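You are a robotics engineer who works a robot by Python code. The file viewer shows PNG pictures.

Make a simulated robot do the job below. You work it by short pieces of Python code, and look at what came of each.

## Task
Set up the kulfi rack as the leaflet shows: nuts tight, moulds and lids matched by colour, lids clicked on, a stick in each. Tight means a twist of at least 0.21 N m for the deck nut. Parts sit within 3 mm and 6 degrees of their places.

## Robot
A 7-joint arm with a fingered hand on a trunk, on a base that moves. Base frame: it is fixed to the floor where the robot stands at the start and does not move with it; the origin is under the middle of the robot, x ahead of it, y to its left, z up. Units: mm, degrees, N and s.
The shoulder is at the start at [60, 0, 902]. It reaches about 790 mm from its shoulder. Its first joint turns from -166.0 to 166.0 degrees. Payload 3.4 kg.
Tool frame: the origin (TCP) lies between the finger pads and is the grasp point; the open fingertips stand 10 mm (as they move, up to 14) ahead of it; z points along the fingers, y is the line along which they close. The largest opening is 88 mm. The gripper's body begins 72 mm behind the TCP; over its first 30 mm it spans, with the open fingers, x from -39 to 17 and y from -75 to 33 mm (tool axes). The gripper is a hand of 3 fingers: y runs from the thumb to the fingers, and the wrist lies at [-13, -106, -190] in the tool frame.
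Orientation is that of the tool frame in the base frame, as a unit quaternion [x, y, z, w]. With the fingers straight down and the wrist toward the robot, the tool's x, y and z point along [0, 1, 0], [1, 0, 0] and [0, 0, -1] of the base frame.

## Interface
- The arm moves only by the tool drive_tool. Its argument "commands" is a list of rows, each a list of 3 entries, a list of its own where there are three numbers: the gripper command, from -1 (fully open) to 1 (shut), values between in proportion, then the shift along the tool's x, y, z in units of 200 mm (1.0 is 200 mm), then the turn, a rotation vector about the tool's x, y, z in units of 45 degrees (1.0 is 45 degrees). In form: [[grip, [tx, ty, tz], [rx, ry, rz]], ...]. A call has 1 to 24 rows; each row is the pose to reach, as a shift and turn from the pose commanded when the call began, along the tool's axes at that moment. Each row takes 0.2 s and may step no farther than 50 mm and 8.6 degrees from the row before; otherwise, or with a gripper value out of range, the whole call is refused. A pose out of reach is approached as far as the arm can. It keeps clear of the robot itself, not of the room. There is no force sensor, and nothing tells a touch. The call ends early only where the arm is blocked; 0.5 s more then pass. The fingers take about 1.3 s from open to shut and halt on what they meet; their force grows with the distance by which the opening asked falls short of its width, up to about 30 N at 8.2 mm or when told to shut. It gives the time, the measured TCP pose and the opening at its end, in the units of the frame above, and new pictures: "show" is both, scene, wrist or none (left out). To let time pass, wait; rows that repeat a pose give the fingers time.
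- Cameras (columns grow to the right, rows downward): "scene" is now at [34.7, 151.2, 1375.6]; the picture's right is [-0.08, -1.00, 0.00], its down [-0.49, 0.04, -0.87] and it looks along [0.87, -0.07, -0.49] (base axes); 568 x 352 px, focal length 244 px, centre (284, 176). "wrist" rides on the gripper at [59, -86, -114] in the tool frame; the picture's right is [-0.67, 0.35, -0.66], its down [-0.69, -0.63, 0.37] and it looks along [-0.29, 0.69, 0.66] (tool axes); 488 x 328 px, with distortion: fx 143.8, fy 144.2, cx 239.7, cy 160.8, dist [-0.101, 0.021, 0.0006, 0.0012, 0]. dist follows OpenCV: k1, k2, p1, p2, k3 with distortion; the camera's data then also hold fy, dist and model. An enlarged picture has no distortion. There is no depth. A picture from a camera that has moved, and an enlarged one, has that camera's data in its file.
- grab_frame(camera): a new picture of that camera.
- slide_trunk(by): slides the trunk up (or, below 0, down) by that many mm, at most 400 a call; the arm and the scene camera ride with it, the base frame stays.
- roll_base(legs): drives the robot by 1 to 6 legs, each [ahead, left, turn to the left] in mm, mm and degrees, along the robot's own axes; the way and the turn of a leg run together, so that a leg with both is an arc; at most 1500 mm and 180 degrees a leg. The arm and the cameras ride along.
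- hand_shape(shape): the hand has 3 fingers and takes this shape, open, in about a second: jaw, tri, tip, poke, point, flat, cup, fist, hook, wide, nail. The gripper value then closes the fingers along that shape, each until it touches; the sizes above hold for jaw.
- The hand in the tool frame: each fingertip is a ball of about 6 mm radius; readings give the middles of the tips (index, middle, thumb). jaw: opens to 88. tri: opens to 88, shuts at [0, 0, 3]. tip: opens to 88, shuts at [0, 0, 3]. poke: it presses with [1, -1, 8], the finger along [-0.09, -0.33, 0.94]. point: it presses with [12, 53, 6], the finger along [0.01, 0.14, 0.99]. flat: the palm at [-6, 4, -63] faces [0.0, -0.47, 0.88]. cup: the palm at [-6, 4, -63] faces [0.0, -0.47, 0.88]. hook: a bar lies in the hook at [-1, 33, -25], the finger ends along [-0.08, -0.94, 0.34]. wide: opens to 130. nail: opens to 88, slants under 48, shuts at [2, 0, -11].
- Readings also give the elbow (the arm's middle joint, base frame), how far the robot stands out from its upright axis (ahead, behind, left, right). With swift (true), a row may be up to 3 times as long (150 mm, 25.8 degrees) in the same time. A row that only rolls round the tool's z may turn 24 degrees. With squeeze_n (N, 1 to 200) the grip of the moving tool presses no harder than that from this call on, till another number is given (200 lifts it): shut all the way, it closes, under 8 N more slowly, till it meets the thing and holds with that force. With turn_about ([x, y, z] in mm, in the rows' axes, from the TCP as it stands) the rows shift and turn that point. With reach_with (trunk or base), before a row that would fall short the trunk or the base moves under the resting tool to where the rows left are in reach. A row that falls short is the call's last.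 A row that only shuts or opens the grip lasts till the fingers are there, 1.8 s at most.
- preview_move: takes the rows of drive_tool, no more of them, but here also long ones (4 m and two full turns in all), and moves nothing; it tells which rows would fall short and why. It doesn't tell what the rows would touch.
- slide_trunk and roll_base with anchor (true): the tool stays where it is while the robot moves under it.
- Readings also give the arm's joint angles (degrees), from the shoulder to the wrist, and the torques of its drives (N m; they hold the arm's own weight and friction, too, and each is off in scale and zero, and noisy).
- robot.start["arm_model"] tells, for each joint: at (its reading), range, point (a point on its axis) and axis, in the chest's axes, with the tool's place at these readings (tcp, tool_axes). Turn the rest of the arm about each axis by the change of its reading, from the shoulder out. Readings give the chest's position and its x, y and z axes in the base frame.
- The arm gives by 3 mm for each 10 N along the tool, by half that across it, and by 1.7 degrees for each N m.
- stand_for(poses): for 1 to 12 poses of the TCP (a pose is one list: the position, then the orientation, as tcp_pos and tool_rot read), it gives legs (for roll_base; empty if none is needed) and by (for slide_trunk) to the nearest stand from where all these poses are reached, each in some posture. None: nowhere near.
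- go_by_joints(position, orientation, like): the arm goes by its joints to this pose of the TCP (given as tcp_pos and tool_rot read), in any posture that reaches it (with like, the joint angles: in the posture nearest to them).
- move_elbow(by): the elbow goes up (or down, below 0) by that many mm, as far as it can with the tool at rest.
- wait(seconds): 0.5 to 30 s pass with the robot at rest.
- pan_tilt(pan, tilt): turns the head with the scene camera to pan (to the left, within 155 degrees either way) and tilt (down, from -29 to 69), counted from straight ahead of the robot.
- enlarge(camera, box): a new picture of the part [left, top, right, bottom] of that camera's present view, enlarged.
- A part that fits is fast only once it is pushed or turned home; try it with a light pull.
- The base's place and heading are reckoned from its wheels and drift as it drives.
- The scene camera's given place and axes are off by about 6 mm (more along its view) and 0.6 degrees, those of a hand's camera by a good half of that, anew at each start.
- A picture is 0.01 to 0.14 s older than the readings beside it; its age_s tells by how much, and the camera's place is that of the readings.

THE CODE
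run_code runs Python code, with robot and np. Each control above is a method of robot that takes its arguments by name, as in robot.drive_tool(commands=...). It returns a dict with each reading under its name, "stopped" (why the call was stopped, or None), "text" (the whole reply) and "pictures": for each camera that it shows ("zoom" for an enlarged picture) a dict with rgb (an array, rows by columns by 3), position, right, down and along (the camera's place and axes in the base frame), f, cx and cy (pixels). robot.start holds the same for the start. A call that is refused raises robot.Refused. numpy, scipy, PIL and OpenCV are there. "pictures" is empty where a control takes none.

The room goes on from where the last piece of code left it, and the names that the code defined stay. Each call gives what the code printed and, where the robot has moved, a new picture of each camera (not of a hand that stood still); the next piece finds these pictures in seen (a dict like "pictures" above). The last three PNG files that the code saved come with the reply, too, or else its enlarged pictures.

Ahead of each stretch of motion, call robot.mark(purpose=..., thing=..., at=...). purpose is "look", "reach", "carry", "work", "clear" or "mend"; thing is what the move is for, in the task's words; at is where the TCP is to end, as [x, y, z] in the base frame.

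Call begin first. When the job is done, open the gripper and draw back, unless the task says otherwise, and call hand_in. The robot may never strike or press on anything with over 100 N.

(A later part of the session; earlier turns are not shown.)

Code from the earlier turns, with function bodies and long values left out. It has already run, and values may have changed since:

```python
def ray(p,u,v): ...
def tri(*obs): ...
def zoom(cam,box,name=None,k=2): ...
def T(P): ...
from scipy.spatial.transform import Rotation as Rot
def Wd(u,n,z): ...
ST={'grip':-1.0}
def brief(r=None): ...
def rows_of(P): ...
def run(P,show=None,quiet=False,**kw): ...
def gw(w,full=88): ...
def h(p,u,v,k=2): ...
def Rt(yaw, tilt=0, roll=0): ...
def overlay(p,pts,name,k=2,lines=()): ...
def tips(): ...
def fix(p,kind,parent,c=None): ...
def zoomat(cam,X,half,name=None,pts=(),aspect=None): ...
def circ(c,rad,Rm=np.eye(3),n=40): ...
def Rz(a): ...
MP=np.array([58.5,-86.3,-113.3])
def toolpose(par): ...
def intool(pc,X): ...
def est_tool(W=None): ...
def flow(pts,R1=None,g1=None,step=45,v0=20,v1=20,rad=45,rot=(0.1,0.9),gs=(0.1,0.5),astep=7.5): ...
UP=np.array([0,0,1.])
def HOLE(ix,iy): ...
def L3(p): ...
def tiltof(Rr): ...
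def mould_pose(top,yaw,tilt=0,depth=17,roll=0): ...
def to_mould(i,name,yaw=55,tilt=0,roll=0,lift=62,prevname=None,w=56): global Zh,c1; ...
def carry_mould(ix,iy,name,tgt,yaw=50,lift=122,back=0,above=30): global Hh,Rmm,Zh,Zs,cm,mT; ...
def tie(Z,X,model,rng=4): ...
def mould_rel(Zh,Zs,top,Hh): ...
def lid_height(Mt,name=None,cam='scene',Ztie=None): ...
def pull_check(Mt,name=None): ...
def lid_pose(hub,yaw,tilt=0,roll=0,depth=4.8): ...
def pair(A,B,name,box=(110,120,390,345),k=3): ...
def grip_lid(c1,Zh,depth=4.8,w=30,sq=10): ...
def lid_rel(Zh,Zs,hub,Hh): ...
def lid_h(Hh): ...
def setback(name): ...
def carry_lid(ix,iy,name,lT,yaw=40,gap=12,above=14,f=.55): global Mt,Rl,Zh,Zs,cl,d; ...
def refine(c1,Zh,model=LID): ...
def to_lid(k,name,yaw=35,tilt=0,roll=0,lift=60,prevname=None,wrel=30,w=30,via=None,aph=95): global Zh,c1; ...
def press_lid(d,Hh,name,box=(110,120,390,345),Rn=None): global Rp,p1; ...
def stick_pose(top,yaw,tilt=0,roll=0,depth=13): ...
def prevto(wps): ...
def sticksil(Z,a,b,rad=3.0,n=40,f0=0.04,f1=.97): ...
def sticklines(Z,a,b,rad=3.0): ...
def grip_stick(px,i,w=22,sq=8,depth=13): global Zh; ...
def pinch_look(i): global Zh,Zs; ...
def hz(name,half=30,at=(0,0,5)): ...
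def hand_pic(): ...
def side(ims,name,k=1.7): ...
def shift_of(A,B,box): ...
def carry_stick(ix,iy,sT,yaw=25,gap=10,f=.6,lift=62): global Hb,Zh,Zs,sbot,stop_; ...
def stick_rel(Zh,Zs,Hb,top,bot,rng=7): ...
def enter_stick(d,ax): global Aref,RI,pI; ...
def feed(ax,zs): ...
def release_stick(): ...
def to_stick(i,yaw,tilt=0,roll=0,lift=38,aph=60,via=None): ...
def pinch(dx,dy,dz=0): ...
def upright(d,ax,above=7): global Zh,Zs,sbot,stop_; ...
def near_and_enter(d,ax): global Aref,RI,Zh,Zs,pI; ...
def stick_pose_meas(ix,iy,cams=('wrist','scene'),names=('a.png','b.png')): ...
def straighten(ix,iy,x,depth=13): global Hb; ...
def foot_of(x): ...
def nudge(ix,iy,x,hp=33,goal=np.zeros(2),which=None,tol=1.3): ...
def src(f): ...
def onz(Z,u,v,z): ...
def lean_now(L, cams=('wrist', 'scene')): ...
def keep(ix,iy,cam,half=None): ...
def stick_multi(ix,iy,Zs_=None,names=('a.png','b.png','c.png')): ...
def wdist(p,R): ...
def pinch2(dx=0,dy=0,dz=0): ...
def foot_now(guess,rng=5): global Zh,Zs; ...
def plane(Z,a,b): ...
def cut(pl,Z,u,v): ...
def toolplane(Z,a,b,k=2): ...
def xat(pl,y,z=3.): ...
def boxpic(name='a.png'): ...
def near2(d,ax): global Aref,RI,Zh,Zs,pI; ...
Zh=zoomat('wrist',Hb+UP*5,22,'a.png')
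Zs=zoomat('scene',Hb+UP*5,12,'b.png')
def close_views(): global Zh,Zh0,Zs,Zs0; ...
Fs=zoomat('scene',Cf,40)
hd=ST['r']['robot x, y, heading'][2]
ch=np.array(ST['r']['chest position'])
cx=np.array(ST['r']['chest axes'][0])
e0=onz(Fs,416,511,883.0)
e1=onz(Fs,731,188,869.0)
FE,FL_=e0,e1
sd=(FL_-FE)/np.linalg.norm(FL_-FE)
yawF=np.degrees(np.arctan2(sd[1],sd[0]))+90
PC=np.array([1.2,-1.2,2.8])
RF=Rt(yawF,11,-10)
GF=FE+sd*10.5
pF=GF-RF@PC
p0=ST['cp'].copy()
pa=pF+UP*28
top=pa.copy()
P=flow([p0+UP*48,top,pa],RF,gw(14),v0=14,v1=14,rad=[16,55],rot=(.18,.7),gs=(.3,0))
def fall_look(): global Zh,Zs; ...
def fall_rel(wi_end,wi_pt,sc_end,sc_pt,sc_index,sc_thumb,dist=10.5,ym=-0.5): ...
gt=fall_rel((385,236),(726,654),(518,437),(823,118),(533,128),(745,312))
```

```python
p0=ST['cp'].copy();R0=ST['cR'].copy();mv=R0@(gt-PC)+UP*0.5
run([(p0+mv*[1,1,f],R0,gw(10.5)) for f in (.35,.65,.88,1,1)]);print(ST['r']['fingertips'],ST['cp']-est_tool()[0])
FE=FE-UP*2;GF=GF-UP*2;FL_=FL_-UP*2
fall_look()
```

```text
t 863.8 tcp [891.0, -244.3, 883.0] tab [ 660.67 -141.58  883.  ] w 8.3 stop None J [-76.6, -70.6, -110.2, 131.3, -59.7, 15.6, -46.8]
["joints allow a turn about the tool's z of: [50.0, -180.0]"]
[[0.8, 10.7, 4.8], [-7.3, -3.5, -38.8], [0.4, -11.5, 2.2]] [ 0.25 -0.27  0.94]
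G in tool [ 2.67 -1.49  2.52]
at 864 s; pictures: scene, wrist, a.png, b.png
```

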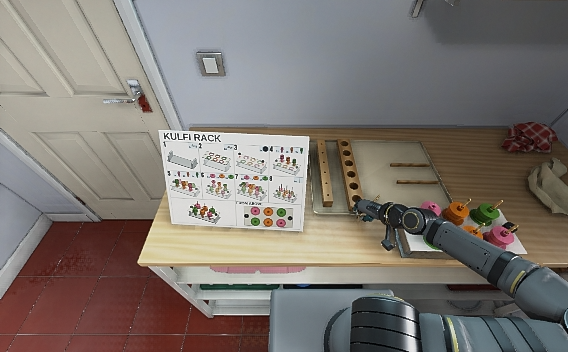

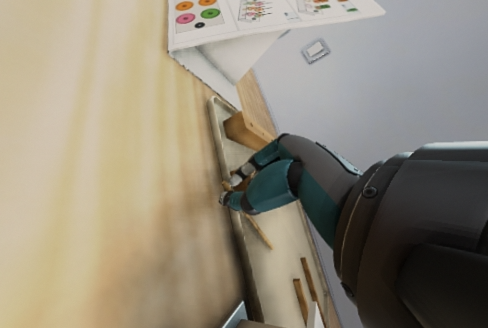

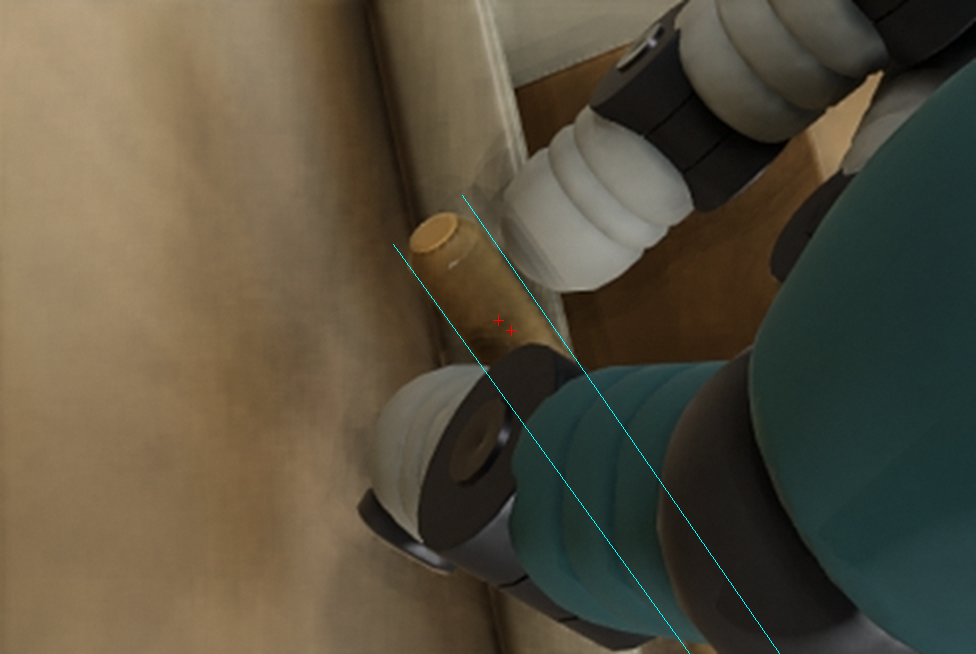

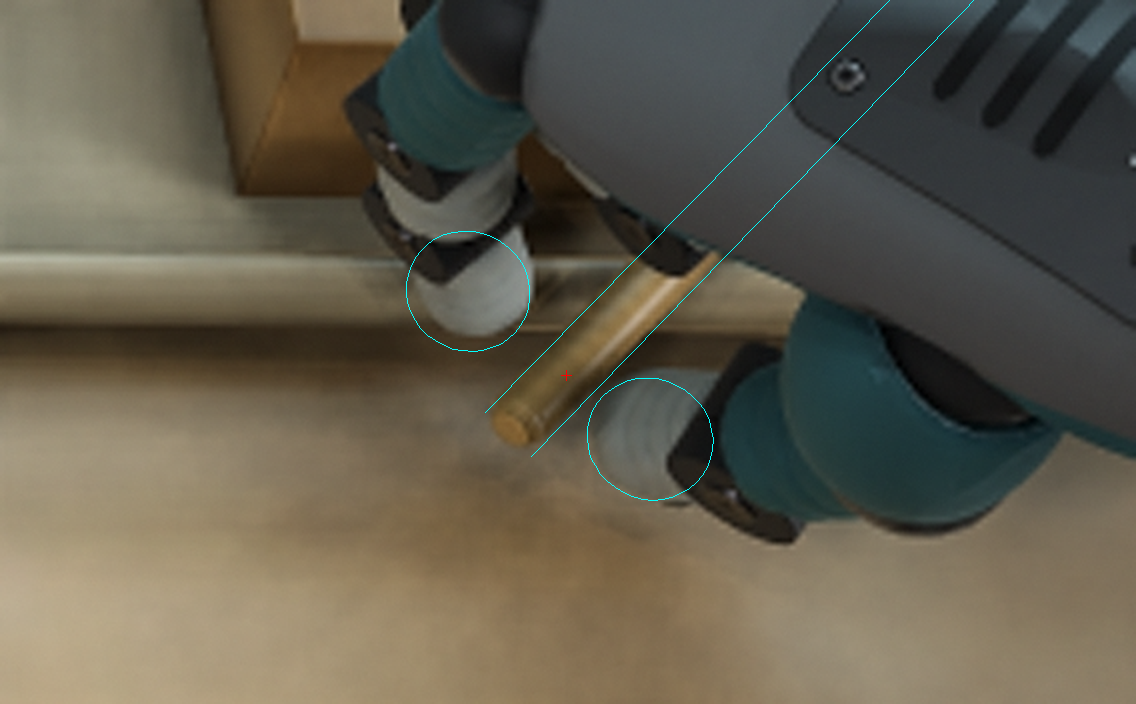

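```python
gt=fall_rel((434,233),(729,654),(515,426),(680,262),(476,280),(652,430))
print(gt-PC)
Zz=zoomat('wrist',GF,18,'a.png');p,R=toolpose(Zz['raw'][2]);overlay(Zz,[p+R@PC],'a.png')
```

```text
scene tie [ 0.2 -0.4 -0.1] end [ 654.4 -133.4  881. ] [0.0, 0.0] dir in tool [-0.96 -0.03  0.27] slope -5.4 G in tool [ 1.63 -1.99  2.61] via end only [ 1.63 -1.99  2.59]
[ 0.43 -0.79 -0.19]
at 864 s; pictures: a.png
```

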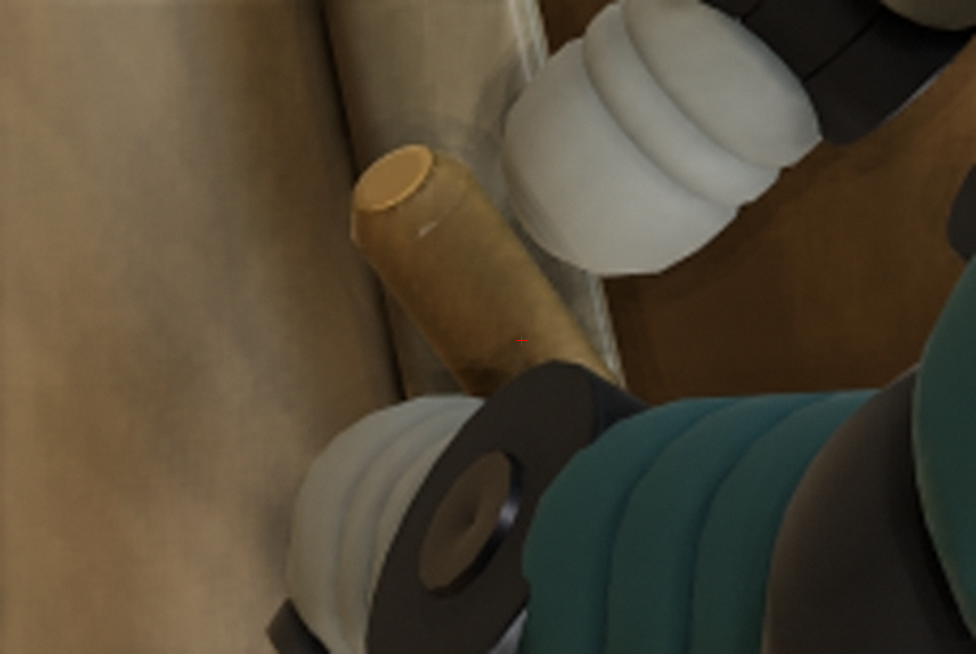

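```python
run([(ST['cp'],ST['cR'],gw(2.5))],squeeze_n=4);print(ST['r']['fingertips'])
fall_look();ZB=boxpic('c.png');BF0=ZB['rgb']
```

```text
t 865.0 tcp [891.1, -244.4, 883.0] tab [ 660.79 -141.5   883.  ] w 2.6 stop None J [-76.6, -70.5, -110.2, 131.3, -59.7, 15.6, -46.8]
["joints allow a turn about the tool's z of: [50.0, -180.0]"]
[[1.3, 7.1, 2.7], [-7.8, -2.3, -44.9], [0.0, -7.8, 3.8]]
G in tool [ 2.7  -1.42  2.56]
at 865 s; pictures: scene, wrist, a.png, b.png, c.png
```

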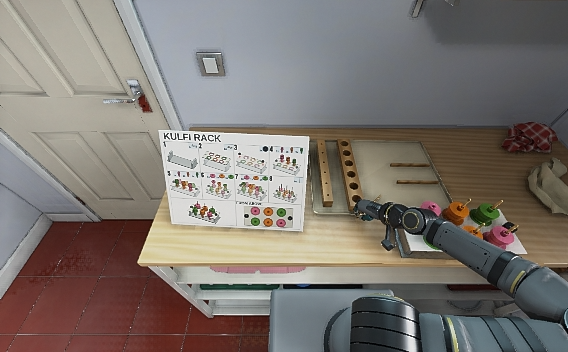

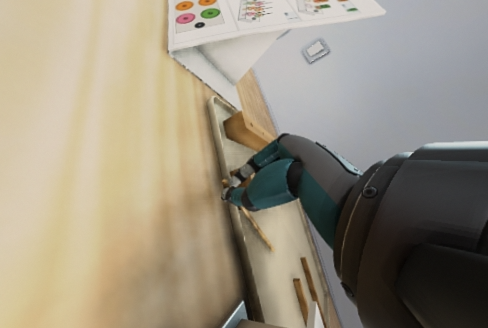

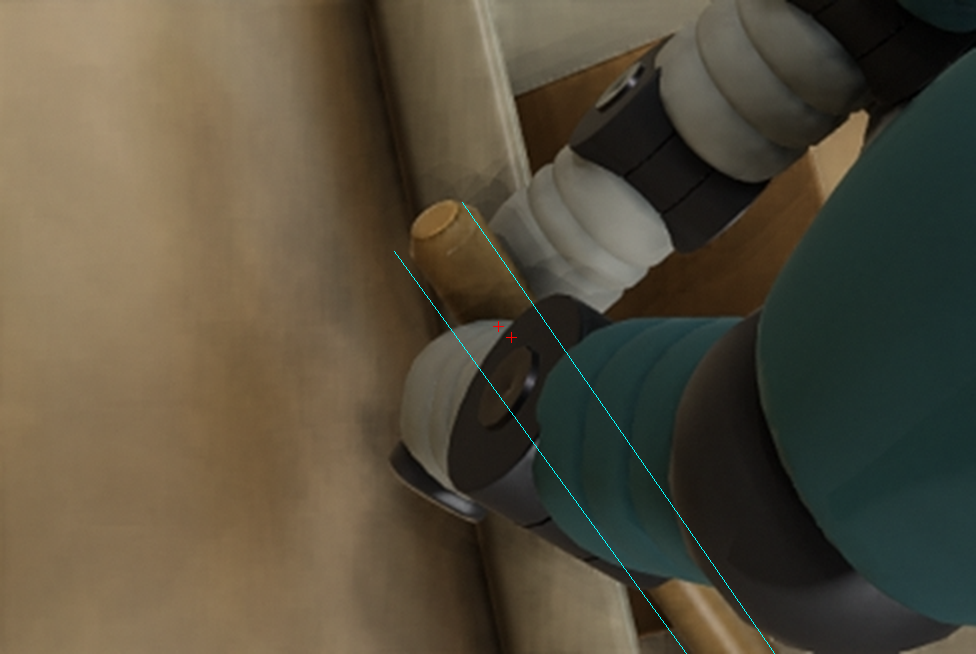

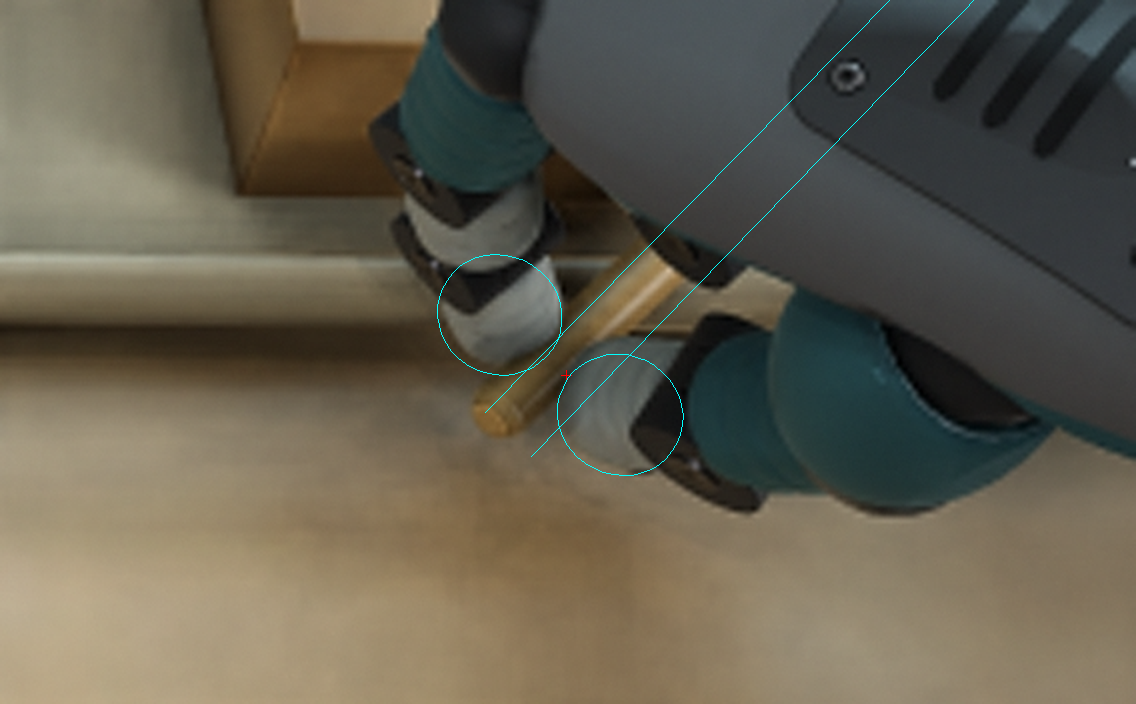

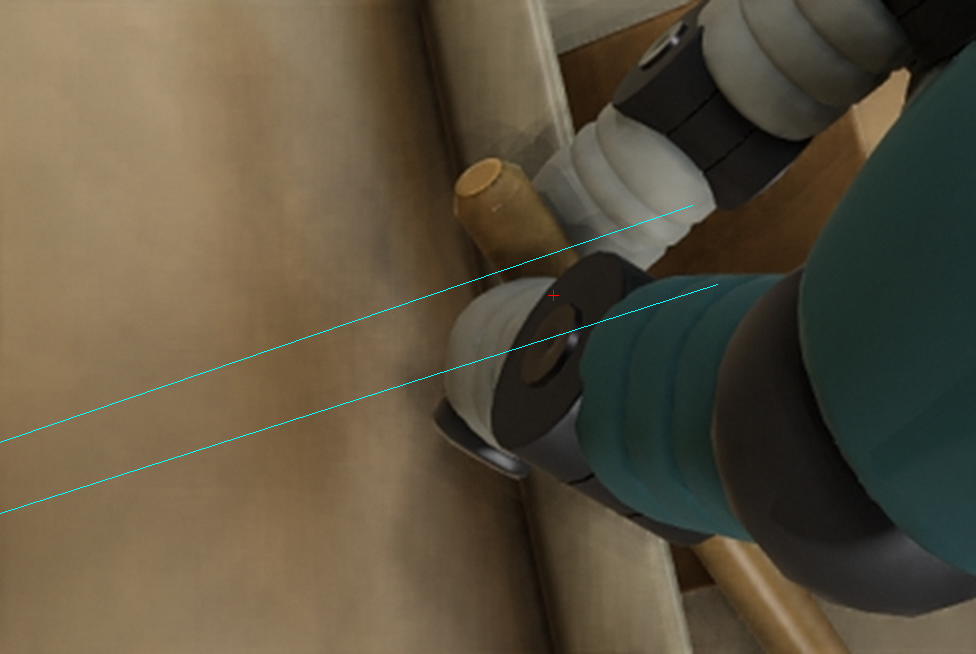

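```python
g=ST['grip'];G0=ST['cp']+ST['cR']@PC;hs=sd*[1,1,0];hs/=np.linalg.norm(hs);a0=np.radians(5.6);Lr=132.
L0=G0+hs*Lr*np.cos(a0)-UP*Lr*np.sin(a0)
def arc_pose(adeg,extra=0):
    a=np.radians(adeg);f=np.clip((adeg-8)/40,0,1);R=Rt(yawF,11-7*f,-10);drag=14*(adeg-5.6)/84.4
    G=L0-hs*(Lr*np.cos(a)+drag)+UP*(Lr*np.sin(a)+extra);return (G-R@PC,R,g)
robot.mark(purpose='carry',thing='stick',at=L3(arc_pose(90,25)[0]))
run([arc_pose(a) for a in (8,12,17,23,28,31)]);print(ST['r']['fingertips'])
ZB=boxpic('c.png');Zs=zoomat('scene',Wd(700,-185,905),42,'b.png');Zh=zoomat('wrist',ST['p']+hs*40-UP*25,70,'a.png')
```

```text
t 866.8 tcp [904.0, -235.8, 937.8] tab [ 671.78 -152.44  937.8 ] w 2.7 stop None J [-75.1, -66.7, -98.5, 129.1, -54.8, 26.3, -43.1]
["joints allow a turn about the tool's z of: [360.0, -170.0]"]
[[0.6, 7.7, 3.4], [-6.9, -3.8, -39.5], [0.4, -7.6, 2.4]]
at 867 s; pictures: scene, wrist, c.png, b.png, a.png
```

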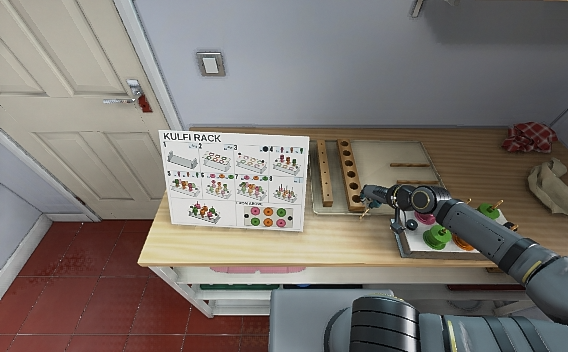

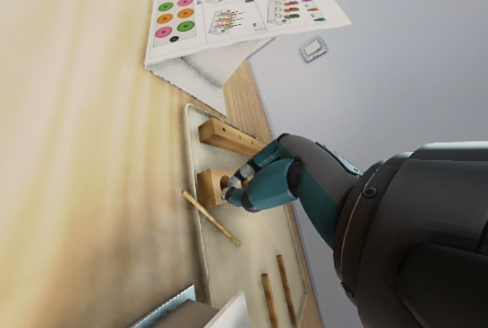

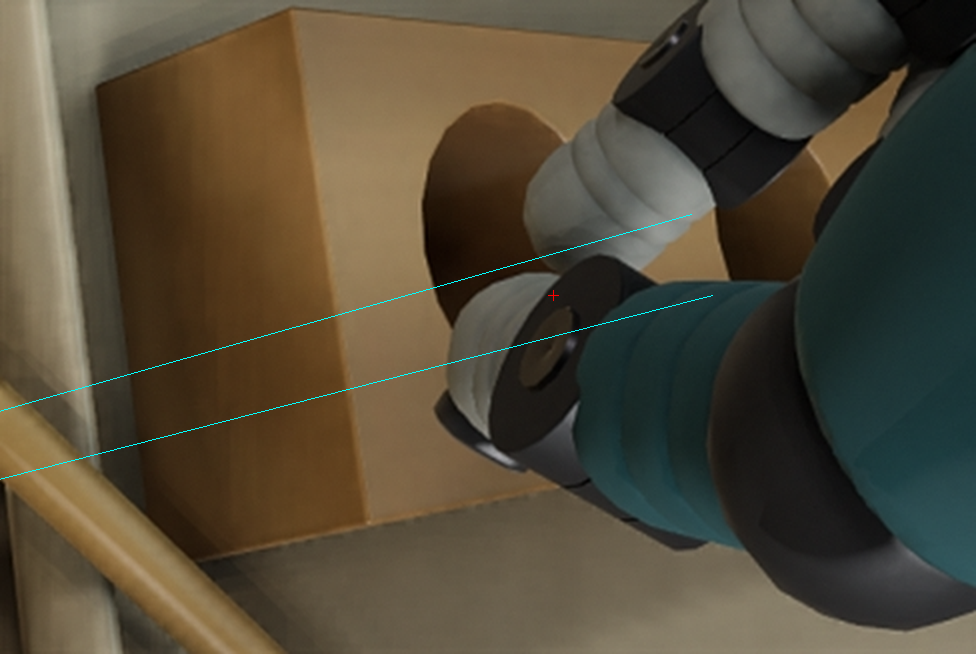

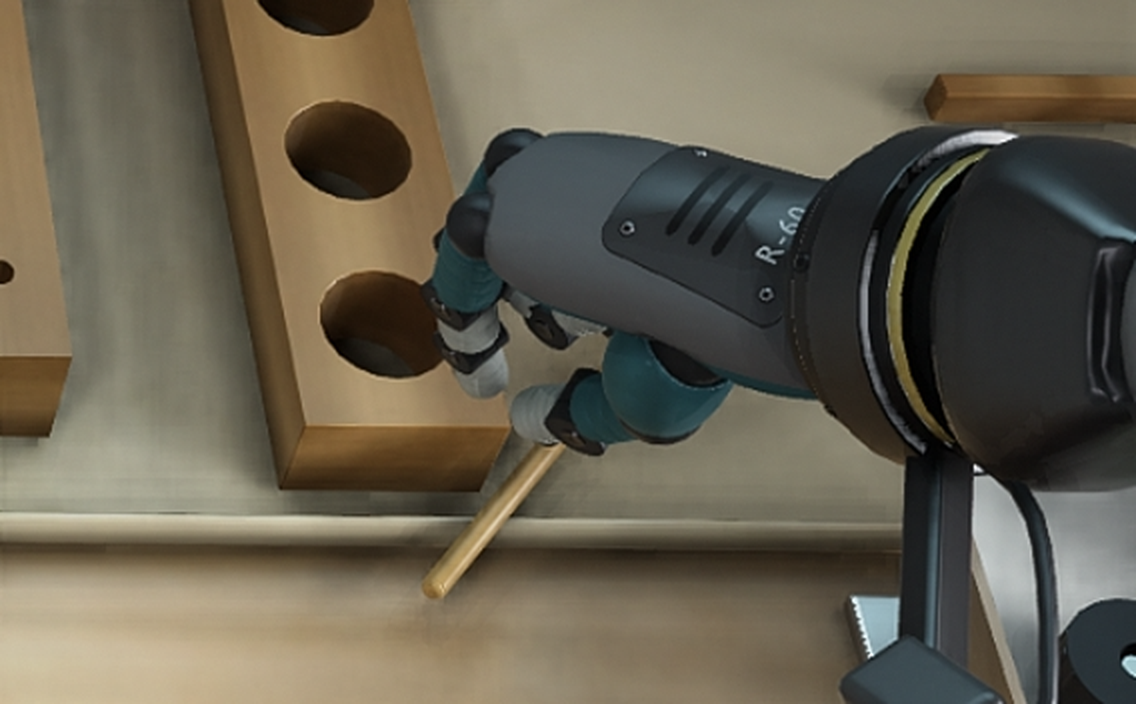

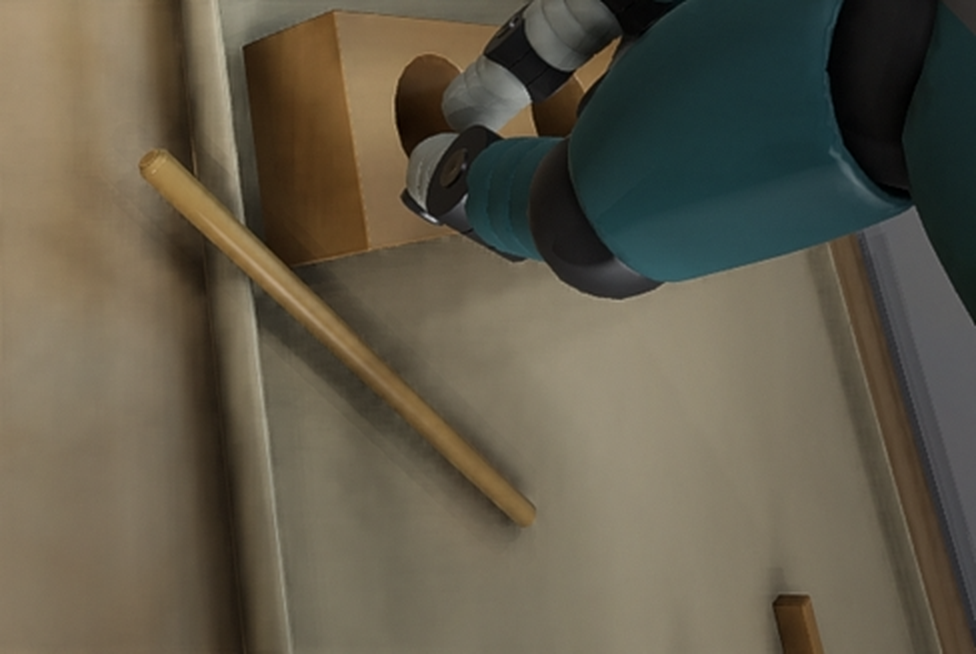

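```python
par=robot.grab_frame(camera='wrist')['pictures']['wrist'];z=zoom('wrist',[216,175,252,199]);ZT=fix(z,'wrist',par);ZT['raw']=(z,'wrist',par)
p,R=toolpose(par);overlay(ZT,[p+R@PC],'a.png');print(ZT['f'],ZT['rgb'].shape)
tp_=(tips()[0]+tips()[2])/2;ZS_=zoomat('scene',tp_,9,'b.png')
```

```text
1670.8 (327, 488, 3)
at 867 s; pictures: a.png, b.png
```

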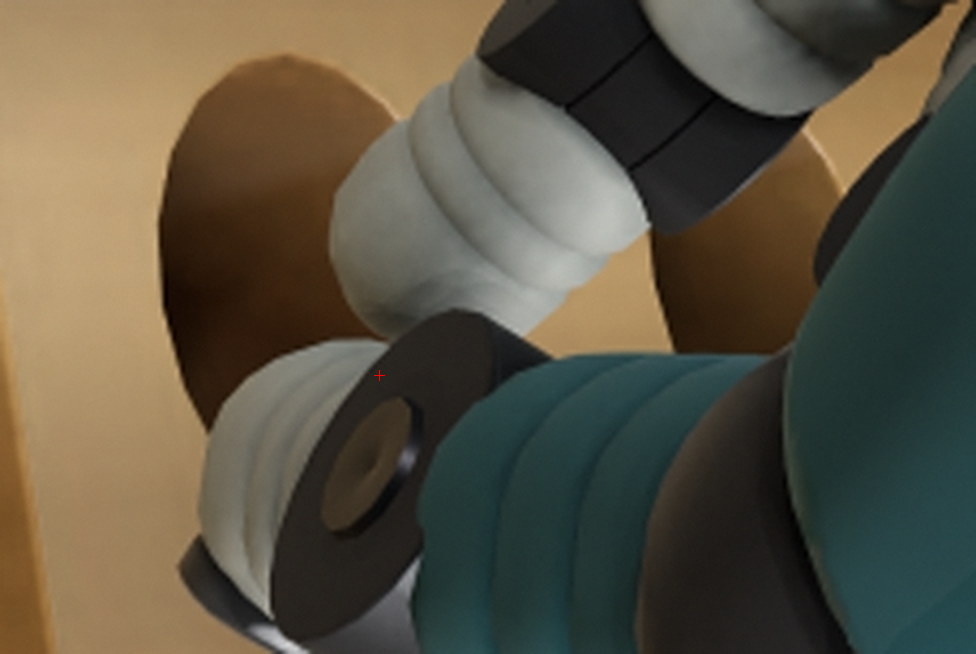

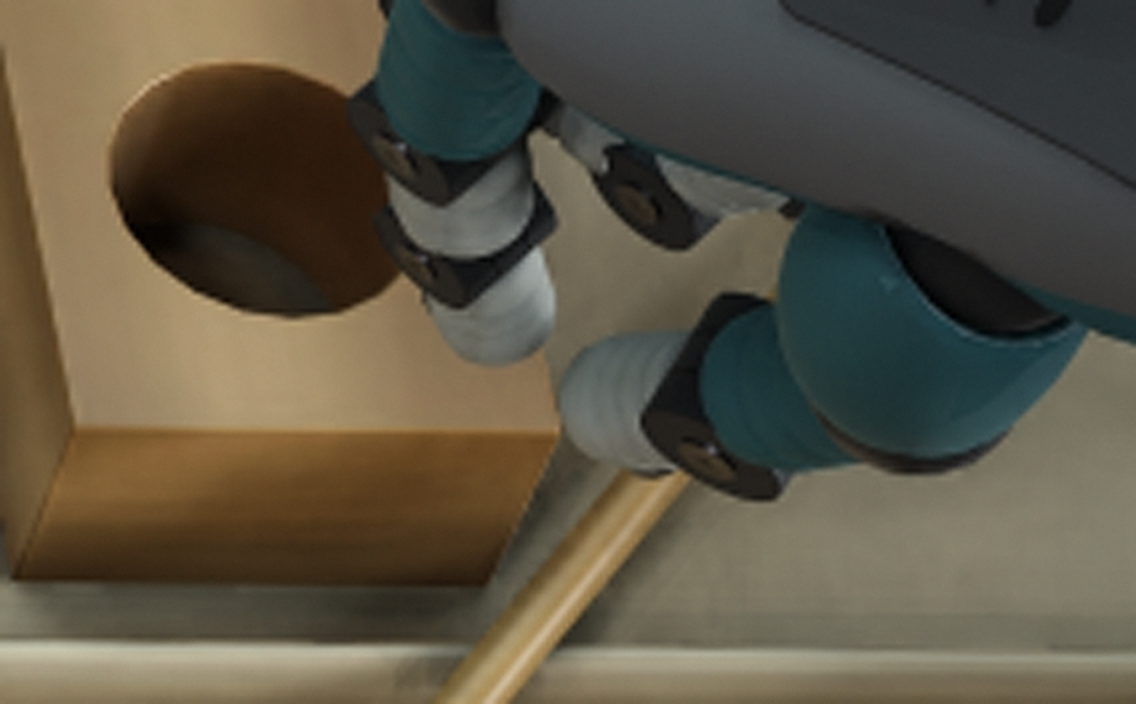

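```python
def circfit(P):
    P=np.array(P,float);A=np.c_[2*P,np.ones(len(P))];s=np.linalg.lstsq(A,(P**2).sum(1),rcond=None)[0];return s[:2],np.sqrt(s[2]+s[0]**2+s[1]**2)
ci,ri=circfit([(398,122),(360,150),(335,195),(330,240),(340,285),(360,318),(385,338),(525,332),(565,298)]);ct,rt=circfit([(345,338),(290,352),(245,380),(212,425),(200,490),(205,540),(235,585),(268,618)]);print(ci,ri,ct,rt)
p,R=toolpose(ZT['raw'][2])
def ony(Z,c,y):
    p,R=toolpose(Z['raw'][2]);o,d=ray(*h(Z,*c));o=R.T@(o-p);d=R.T@d;return o+d*(y-o[1])/d[1]
for ym in (-1,-.3,.4): 
    a,b=ony(ZT,ci,ym+7.3),ony(ZT,ct,ym-7.7);print(ym,a.round(2),b.round(2),((a*7.7+b*7.3)/15).round(2))
for z in (880,882,884): print(T(onz(Zs,432,589,z)).round(1))
E,e=tri(h(Zs,432,589),h(Zh,152,163));print(T(E),e)
Lo=onz(Zh,527,519,867.5);print(T(Lo),np.linalg.norm(Lo-E))
print('block corner',T(tri(h(Zs,304,426),h(Zh,334,12))[0]),T(tri(h(Zs,281,488),h(Zh,244,47))[0]),T(tri(h(Zs,480,490),h(Zh,290,268))[0]))
print(T(cut(plane(Zs,(432,589),(552,447)),Zh,527,519)))
```

```text
[454.25 233.28] 125.29791092110636 [349.69 489.66] 151.21591006812213
-1 [2.04 6.3  1.18] [ 1.43 -8.7  -0.17] [ 1.74 -1.    0.53]
-0.3 [1.6  7.   2.08] [ 0.9  -8.    0.89] [ 1.26 -0.3   1.5 ]
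0.4 [1.17 7.7  2.98] [ 0.37 -7.3   1.96] [0.78 0.4  2.48]
[ 662.7 -134.   880. ]
[ 662.  -132.8  882. ]
[ 661.3 -131.6  884. ]
[ 662.1  -132.72  881.36] [0.4, 0.4]
[ 757.15 -238.48  867.5 ] 142.8772632173553
block corner [ 635.59 -169.82  894.45] [ 635.73 -169.41  866.51] [ 684.17 -168.22  870.84]
[ 756.04 -235.3   869.94]
at 867 s; pictures: none, as the robot has not moved
```

```python
brief();print(ST['grip'],ST['cp']-ST['p'])
PC=np.array([1.25,-0.3,1.5])
FE=Wd(662.1,-132.7,881.5);FL_=Wd(756.3,-236.5,868.8);sd=(FL_-FE)/np.linalg.norm(FL_-FE);hs=sd*[1,1,0];hs/=np.linalg.norm(hs)
yawF=np.degrees(np.arctan2(sd[1],sd[0]))+90;print(yawF-hd,np.linalg.norm(FL_-FE),np.degrees(np.arcsin(sd[2])))
GF=FE+sd*11
def Rs(yaw,tilt,roll):
    # roll about the level cross line first, then the tilt about the stick's line at the pick-up is added by the caller
    return Rt(yaw,tilt,roll)
for roll in (-25,-32,-38,-44):
  for tilt in (4,):
    RF=Rt(yawF,tilt,roll);pF=GF-RF@PC
    P=flow([pF+UP*25,pF],RF,gw(11),v0=12,v1=8,step=20,rad=[10],rot=(0,.7),gs=(.1,0))
    t=robot.preview_move(commands=rows_of(P))['text']
    print(roll,tilt,'wrist',T(pF+RF@np.array([-13,-106,-190.])).round(),round(wdist(pF,RF)),'cam',T(pF+RF@MP).round(),t[:330].replace('\n',' | '))
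Hb=HOLE(-1,1)+UP*51
for yaw in (10,25,42,60):
  for roll in (30,44):
    Rb=Rt(hd+yaw,4,roll);pb=Hb+UP*140-Rb@PC
    t=robot.preview_move(commands=rows_of([(ST['cp']+UP*80,Rt(yawF,4,20),0),(pb,Rb,0),(pb-UP*60,Rb,0),(pb-UP*113,Rb,0)]))['text']
    print('BL',yaw,roll,round(wdist(pb,Rb)),t[:160].split('\n')[0])
```

```text
t 866.8 tcp [904.0, -235.8, 937.8] tab [ 671.78 -152.44  937.8 ] w 2.7 stop None J [-75.1, -66.7, -98.5, 129.1, -54.8, 26.3, -43.1]
["joints allow a turn about the tool's z of: [360.0, -170.0]"]
0.9431818181818182 [-0.59 -0.51  1.27]
47.73285212910295 140.7457637017896 -5.177047314756047
-25 4 wrist [ 711.  -11. 1052.] 270 cam [670.  -5. 954.] every row is in reach | fingertips at the last pose, as now bent (base frame): [[896.0, -239.0, 878.0], [895.0, -258.0, 920.0], [906.0, -252.0, 879.0]]
-32 4 wrist [ 696.    4. 1043.] 253 cam [663.   1. 941.] every row is in reach | fingertips at the last pose, as now bent (base frame): [[896.0, -239.0, 878.0], [891.0, -260.0, 919.0], [906.0, -252.0, 879.0]]
-38 4 wrist [ 684.   17. 1032.] 240 cam [658.   5. 930.] every row is in reach | fingertips at the last pose, as now bent (base frame): [[896.0, -239.0, 878.0], [888.0, -263.0, 917.0], [906.0, -252.0, 879.0]]
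-44 4 wrist [ 673.   28. 1020.] 231 cam [654.   8. 917.] would fall short: row 5, 6, 7 (row 5: joint 4 at its end (1 is at the shoulder); short by 8.0 mm and 6.0 degrees; the last pose is in reach with the trunk moved by -200.0 mm; with reach_with the robot looks for a place from which the rows are in reach) | fingertips at the last pose, as now bent (base frame): [[896.0, -239.0, 879.0
BL 10 30 478 every row is in reach
BL 10 44 501 every row is in reach
BL 25 30 513 every row is in reach
BL 25 44 538 every row is in reach
BL 42 30 546 every row is in reach
BL 42 44 572 would fall short: row 2, 3 (row 2: joint 6 at its end (1 is at the shoulder); short by 14.0 mm and 2.0 degrees; another posture of the arm reaches the last pose
BL 60 30 573 would fall short: row 2, 3 (row 2: joint 6 at its end (1 is at the shoulder); short by 21.0 mm and 2.0 degrees; another posture of the arm reaches the last pose
BL 60 44 597 would fall short: row 2, 3, 4 (row 2: joint 6 at its end (1 is at the shoulder); short by 52.0 mm and 8.0 degrees; no clear posture reaches the last pose from h
at 867 s; pictures: scene, wrist
```

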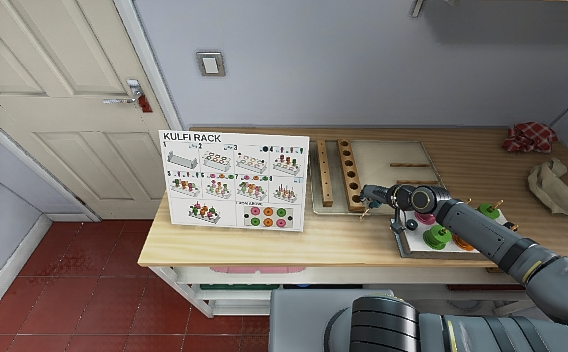

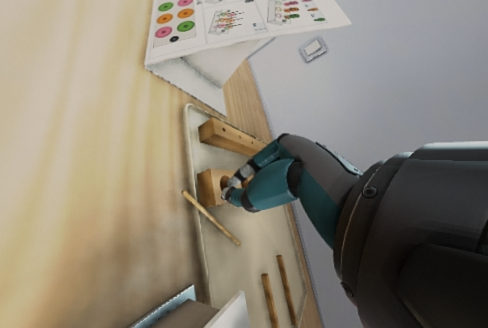

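```python
def R_on_stick(a,yaw,tau,phi):
    # a: from the pinch to the foot; tool y level at heading yaw, then turned by tau about the stick (index up); phi: stick's angle from tool -x toward +z
    a=a/np.linalg.norm(a);b=np.array([np.cos(np.radians(yaw)),np.sin(np.radians(yaw)),0.]);b-=a*(a@b);b/=np.linalg.norm(b)
    c=np.cross(a,b);c*= (1 if (c[2]>0 or abs(a[2])>.999) else -1)
    b2=b*np.cos(np.radians(tau))+c*np.sin(np.radians(tau))
    f=np.radians(phi);s=np.array([-np.cos(f),0,np.sin(f)]);y=np.array([0,1.,0])
    return np.column_stack([a,b2,np.cross(a,b2)])@np.column_stack([s,y,np.cross(s,y)]).T
GF=FE+sd*10
for tau,phi in ((12,40),(12,36),(12,32),(9,36),(9,33)):
    RF=R_on_stick(sd,yawF,tau,phi);pF=GF-RF@PC
    P=flow([pF+UP*25,pF],RF,gw(11),v0=12,v1=8,step=20,rad=[10],rot=(0,.7),gs=(.1,0))
    t=robot.preview_move(commands=rows_of(P))['text']
    ix=T(pF+RF@np.array([1.5,10.2,2.1]))
    print(tau,phi,'wrist',T(pF+RF@np.array([-13,-106,-190.])).round(),round(wdist(pF,RF)),'cam',T(pF+RF@MP).round(),'index to rim',round(np.hypot(ix[1]+153.3,ix[2]-874.4),1),t[:130].split('\n')[0])
```

```text
12 40 wrist [ 702.   25. 1021.] 246 cam [662.   8. 923.] index to rim 9.8 every row is in reach
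12 36 wrist [ 711.   18. 1027.] 255 cam [666.   6. 931.] index to rim 9.8 every row is in reach
12 32 wrist [ 720.    9. 1032.] 264 cam [671.   3. 938.] index to rim 9.8 every row is in reach
9 36 wrist [ 706.   12. 1034.] 254 cam [665.   4. 936.] index to rim 9.4 every row is in reach
9 33 wrist [ 713.    6. 1038.] 261 cam [668.   2. 941.] index to rim 9.4 every row is in reach
at 867 s; pictures: scene, wrist
```

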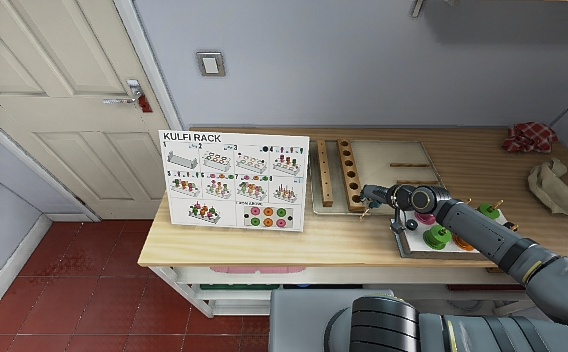

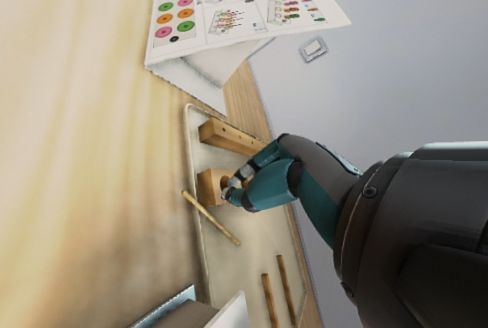

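```python
RF=R_on_stick(sd,yawF,12,40);pF=GF-RF@PC
def arc2(e,G0,R0,g,az1=-26,up=0,Lr=132.5):
    # turn the stick and the hand as one about the stick's low end
    e0=np.degrees(np.arcsin(-sd[2]));L0=G0+sd*Lr;b=np.cross(UP,hs)
    f=np.clip((e-22)/62,0,1);f=f*f*(3-2*f)
    Q=Rz(az1*f)@Rot.from_rotvec(b*np.radians(e-e0)).as_matrix()
    R=Q@R0;G=L0+Q@(G0-L0)+UP*(up+1.0*min(1,(e-e0)/15));return (G-R@PC,R,g)
A=[arc2(e,GF,RF,0) for e in (5.2,12,20,30,40,50,60,70,80,90)]
for p,R,g in A: print(T(p).round(),'wrist',T(p+R@np.array([-13,-106,-190.])).round(),round(wdist(p,R)),'stick dir',(R@np.array([-np.cos(np.radians(40)),0,np.sin(np.radians(40))])).round(2))
Rb=A[-1][1];pb=Hb+UP*143-Rb@PC
print(robot.preview_move(commands=rows_of([(pF+UP*18,RF,0)]+A+[(A[-1][0]+UP*120,Rb,0),(pb,Rb,0),(pb-UP*115,Rb,0)]))['text'][:300])
P=flow([pF+UP*18],RF,gw(10),v0=8,v1=8,step=14,rot=(0,.9),gs=(0,0));print(len(P))
robot.mark(purpose='mend',thing='stick',at=L3(pF))
run(P);print(ST['r']['fingertips'],ST['cp']-est_tool()[0]);fall_look()
```

```text
[ 669. -140.  883.] wrist [ 702.   25. 1021.] 246 stick dir [ 0.8   0.59 -0.09]
[ 671. -142.  899.] wrist [ 715.   11. 1048.] 256 stick dir [ 0.78  0.58 -0.21]
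[ 674. -146.  917.] wrist [ 734.   -9. 1076.] 276 stick dir [ 0.75  0.56 -0.34]
[ 679. -155.  938.] wrist [ 755.  -38. 1105.] 309 stick dir [ 0.71  0.5  -0.5 ]
[ 684. -170.  956.] wrist [ 773.  -68. 1127.] 344 stick dir [ 0.65  0.4  -0.64]
[ 690. -188.  972.] wrist [ 793.  -95. 1141.] 378 stick dir [ 0.58  0.28 -0.77]
[ 702. -205.  985.] wrist [ 818. -116. 1147.] 410 stick dir [ 0.47  0.17 -0.87]
[ 718. -219.  995.] wrist [ 850. -131. 1144.] 442 stick dir [ 0.33  0.08 -0.94]
[ 738. -230. 1000.] wrist [ 888. -144. 1133.] 476 stick dir [ 0.17  0.03 -0.98]
[ 759. -238. 1002.] wrist [ 929. -160. 1114.] 514 stick dir [ 0. -0. -1.]
every row is in reach
fingertips at the last pose, as now bent (base frame): [[1057.0, -300.0, 1010.0], [1096.0, -312.0, 1032.0], [1059.0, -316.0, 1010.0]]
4
t 868.0 tcp [898.1, -246.3, 898.8] tab [ 668.02 -140.99  898.8 ] w 11.6 stop None J [-93.3, -38.6, -131.2, 145.6, -49.7, -32.2, -55.8]
["joints allow a turn about the tool's z of: [0.0, -20.0]"]
[[0.0, 9.6, 2.6], [-6.9, -3.8, -39.5], [0.1, -10.8, 2.1]] [ 1.1  -0.45  1.77]
G in tool [ 9.17 -4.42 15.11]
at 868 s; pictures: scene, wrist, a.png, b.png
```

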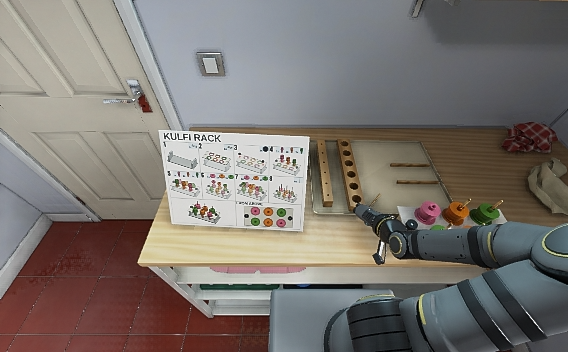

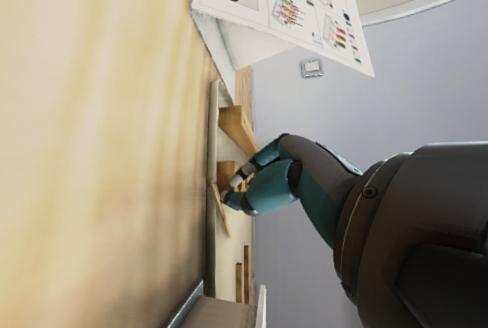

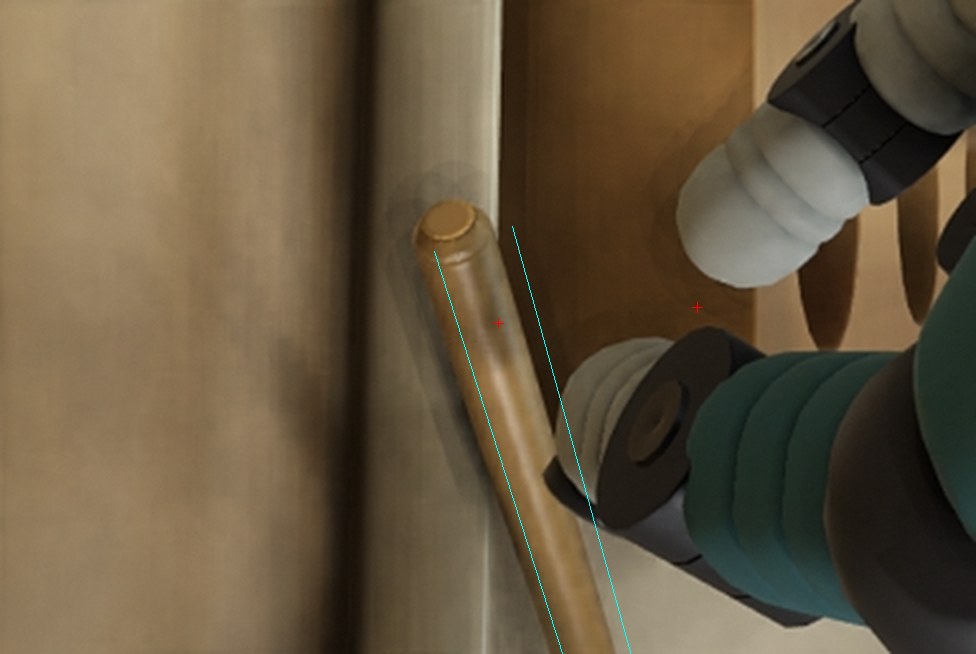

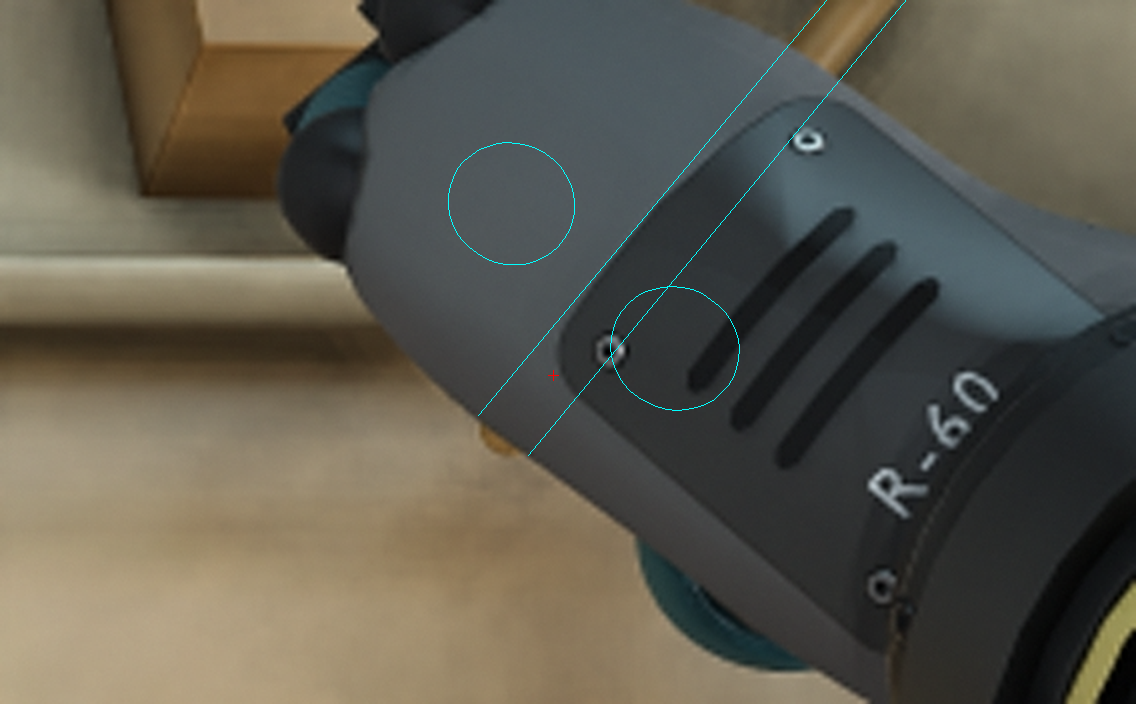

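```python
def arm_clear():
    w=ST['p']+ST['R']@np.array([-13,-106,-190.]);e=np.array(ST['r']['elbow']);out=[]
    for i,j in ((-1,-1),(0,-1),(1,-1),(0,1)):
        q=HOLE(i,j)+UP*90;t=np.clip((q-w)@(e-w)/((e-w)@(e-w)),0,1);out.append(round(np.linalg.norm(w+t*(e-w)-q)))
    print('wrist',T(w).round(),'elbow',T(e).round(),'forearm axis to stick tops',out)
arm_clear()
def stick_in_tool(Z,end,pt,ym=-0.3):
    # offset of the stick from the pinch point across the stick and the pinch axis, if the stick lies at y=ym; and the length beyond the pinch
    n,o=toolplane(Z,end,pt);p,R=toolpose(Z['raw'][2]);s=ST['cR'].T@sd;c=np.cross([0,1.,0],s);c/=np.linalg.norm(c)
    if c[2]<0:c=-c
    P0=PC.copy();P0[1]=ym;t=((o-P0)@n)/(c@n);print('plane normal: across',round(abs(c@n),2),'y',round(n[1]*np.sign(c@n),2),'| across offset',round(t,2),'c',c.round(2));return t,c
p,R=toolpose(Zh['raw'][2])
for z in (878,879.5,881):
    X=onz(Zh,449,220,z);print(z,T(X).round(1),R.T@(X+sd*10-p))
Z2=dict(Zs);X,e=tri(h(Zh,449,220),h(Zs,503,433));print(T(X),e,R.T@(X+sd*10-p))
print(ST['p']-p)
```

```text
wrist [ 701.   25. 1037.] elbow [ 754.  174. 1305.] forearm axis to stick tops [148, 223, 302, 256]
878 [ 660.7 -136.   878. ] [10.29 -1.94 19.34]
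879.5 [ 660.7 -132.6  879.5] [11.26 -3.91 16.29]
881 [ 660.6 -129.2  881. ] [12.23 -5.88 13.24]
[ 661.7  -133.53  879.65] [1.1, 1.1] [10.04 -3.97 16.94]
[0.64 1.17 0.02]
at 868 s; pictures: none, as the robot has not moved
```

```python
p0=ST['cp'].copy();R0=ST['cR'].copy();mv=R0@(np.array([10.6,-3.7,16.6])-PC)+UP*0.6;print(mv)
run([(p0+mv*[1,1,f],R0,gw(10)) for f in (.4,.75,.95,1)]+[(p0+mv,R0,gw(6.8))]);print(ST['r']['fingertips'],ST['cp']-est_tool()[0])
def tippic(name='a.png'):
    par=robot.grab_frame(camera='wrist')['pictures']['wrist'];z=zoom('wrist',[210,171,252,199]);Z=fix(z,'wrist',par);Z['raw']=(z,'wrist',par)
    p,R=toolpose(par);G=p+R@PC;s=R@(R0.T@sd) if 'SDT' not in globals() else R@SDT
    overlay(Z,[G],name,lines=sticklines(Z,G-s*10,G+s*100)[:2]);return Z
SDT=R0.T@sd;ZT=tippic();ZB=zoomat('wrist',GF+sd*20,50,'b.png')
```

```text
[  0.54   0.81 -17.46]
t 870.2 tcp [899.8, -246.7, 881.3] tab [ 669.77 -140.93  881.3 ] w 5.3 stop None J [-94.1, -44.4, -133.3, 143.9, -47.5, -32.1, -62.5]
["joints allow a turn about the tool's z of: [10.0, -20.0]"]
[[0.7, 9.5, 4.3], [-6.9, -3.8, -39.5], [0.0, -10.0, 2.7]] [ 0.19 -0.27  1.46]
at 870 s; pictures: scene, wrist, a.png, b.png
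```

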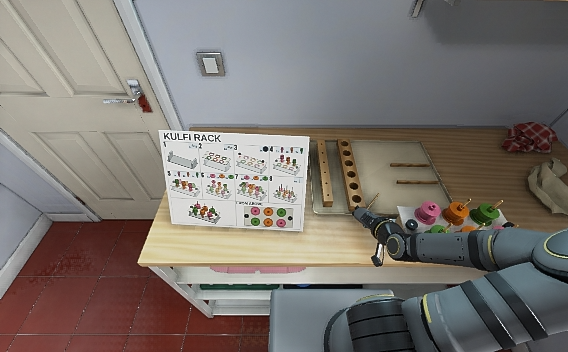

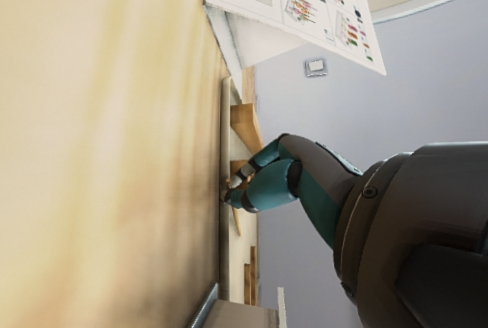

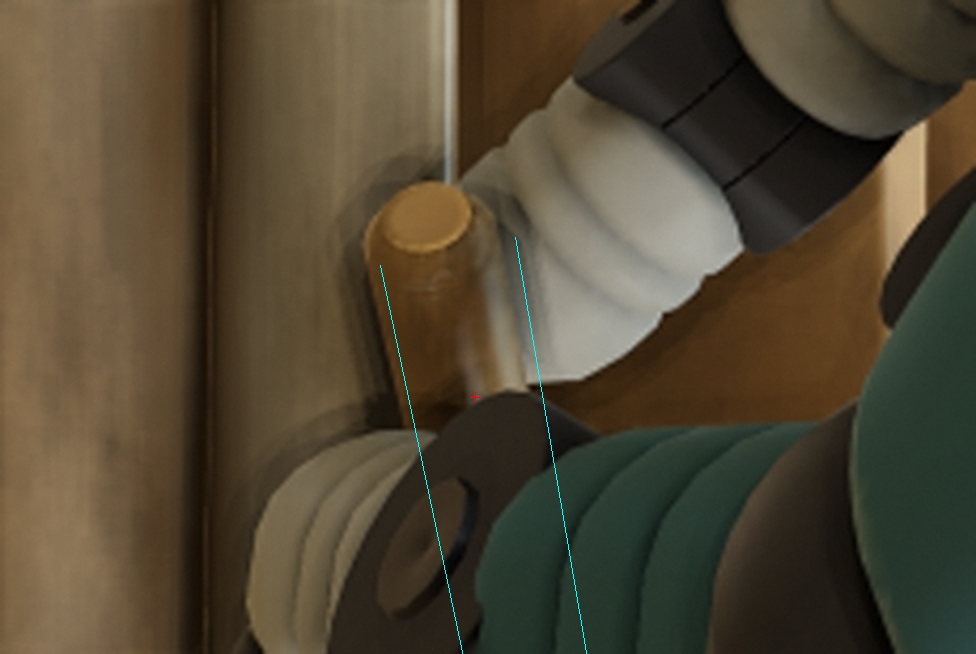

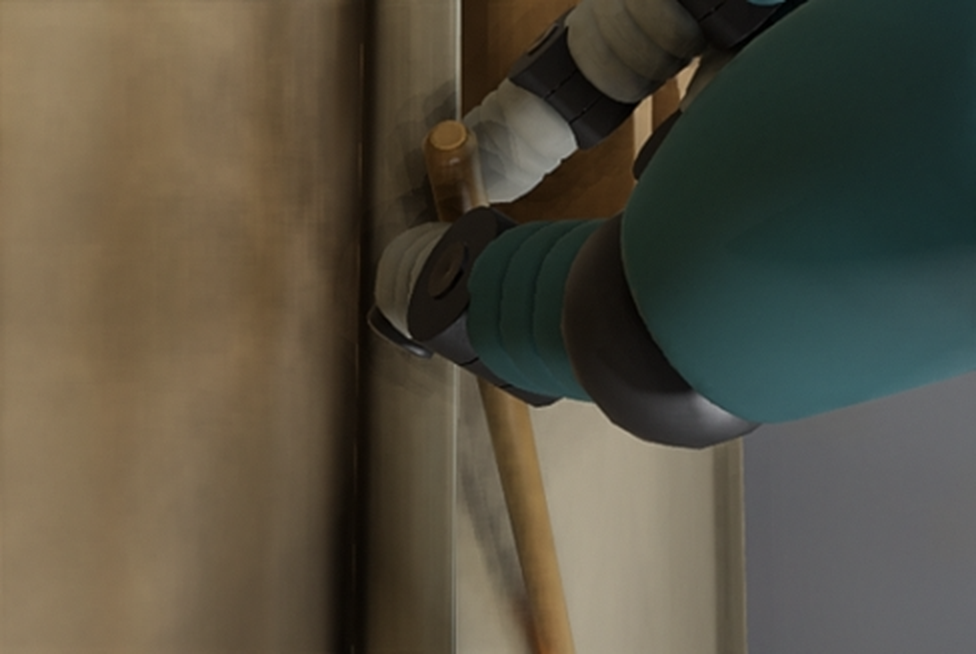

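```python
t,c=stick_in_tool(ZT,(432,240),(462,400))
p1=ST['cp']+R0@c*0.6
run([(p1,R0,ST['grip'])],quiet=True);ZT=tippic()
```

```text
plane normal: across 0.85 y -0.53 | across offset 0.76 c [ 0.64 -0.    0.77]
at 871 s; pictures: scene, wrist, a.png
```

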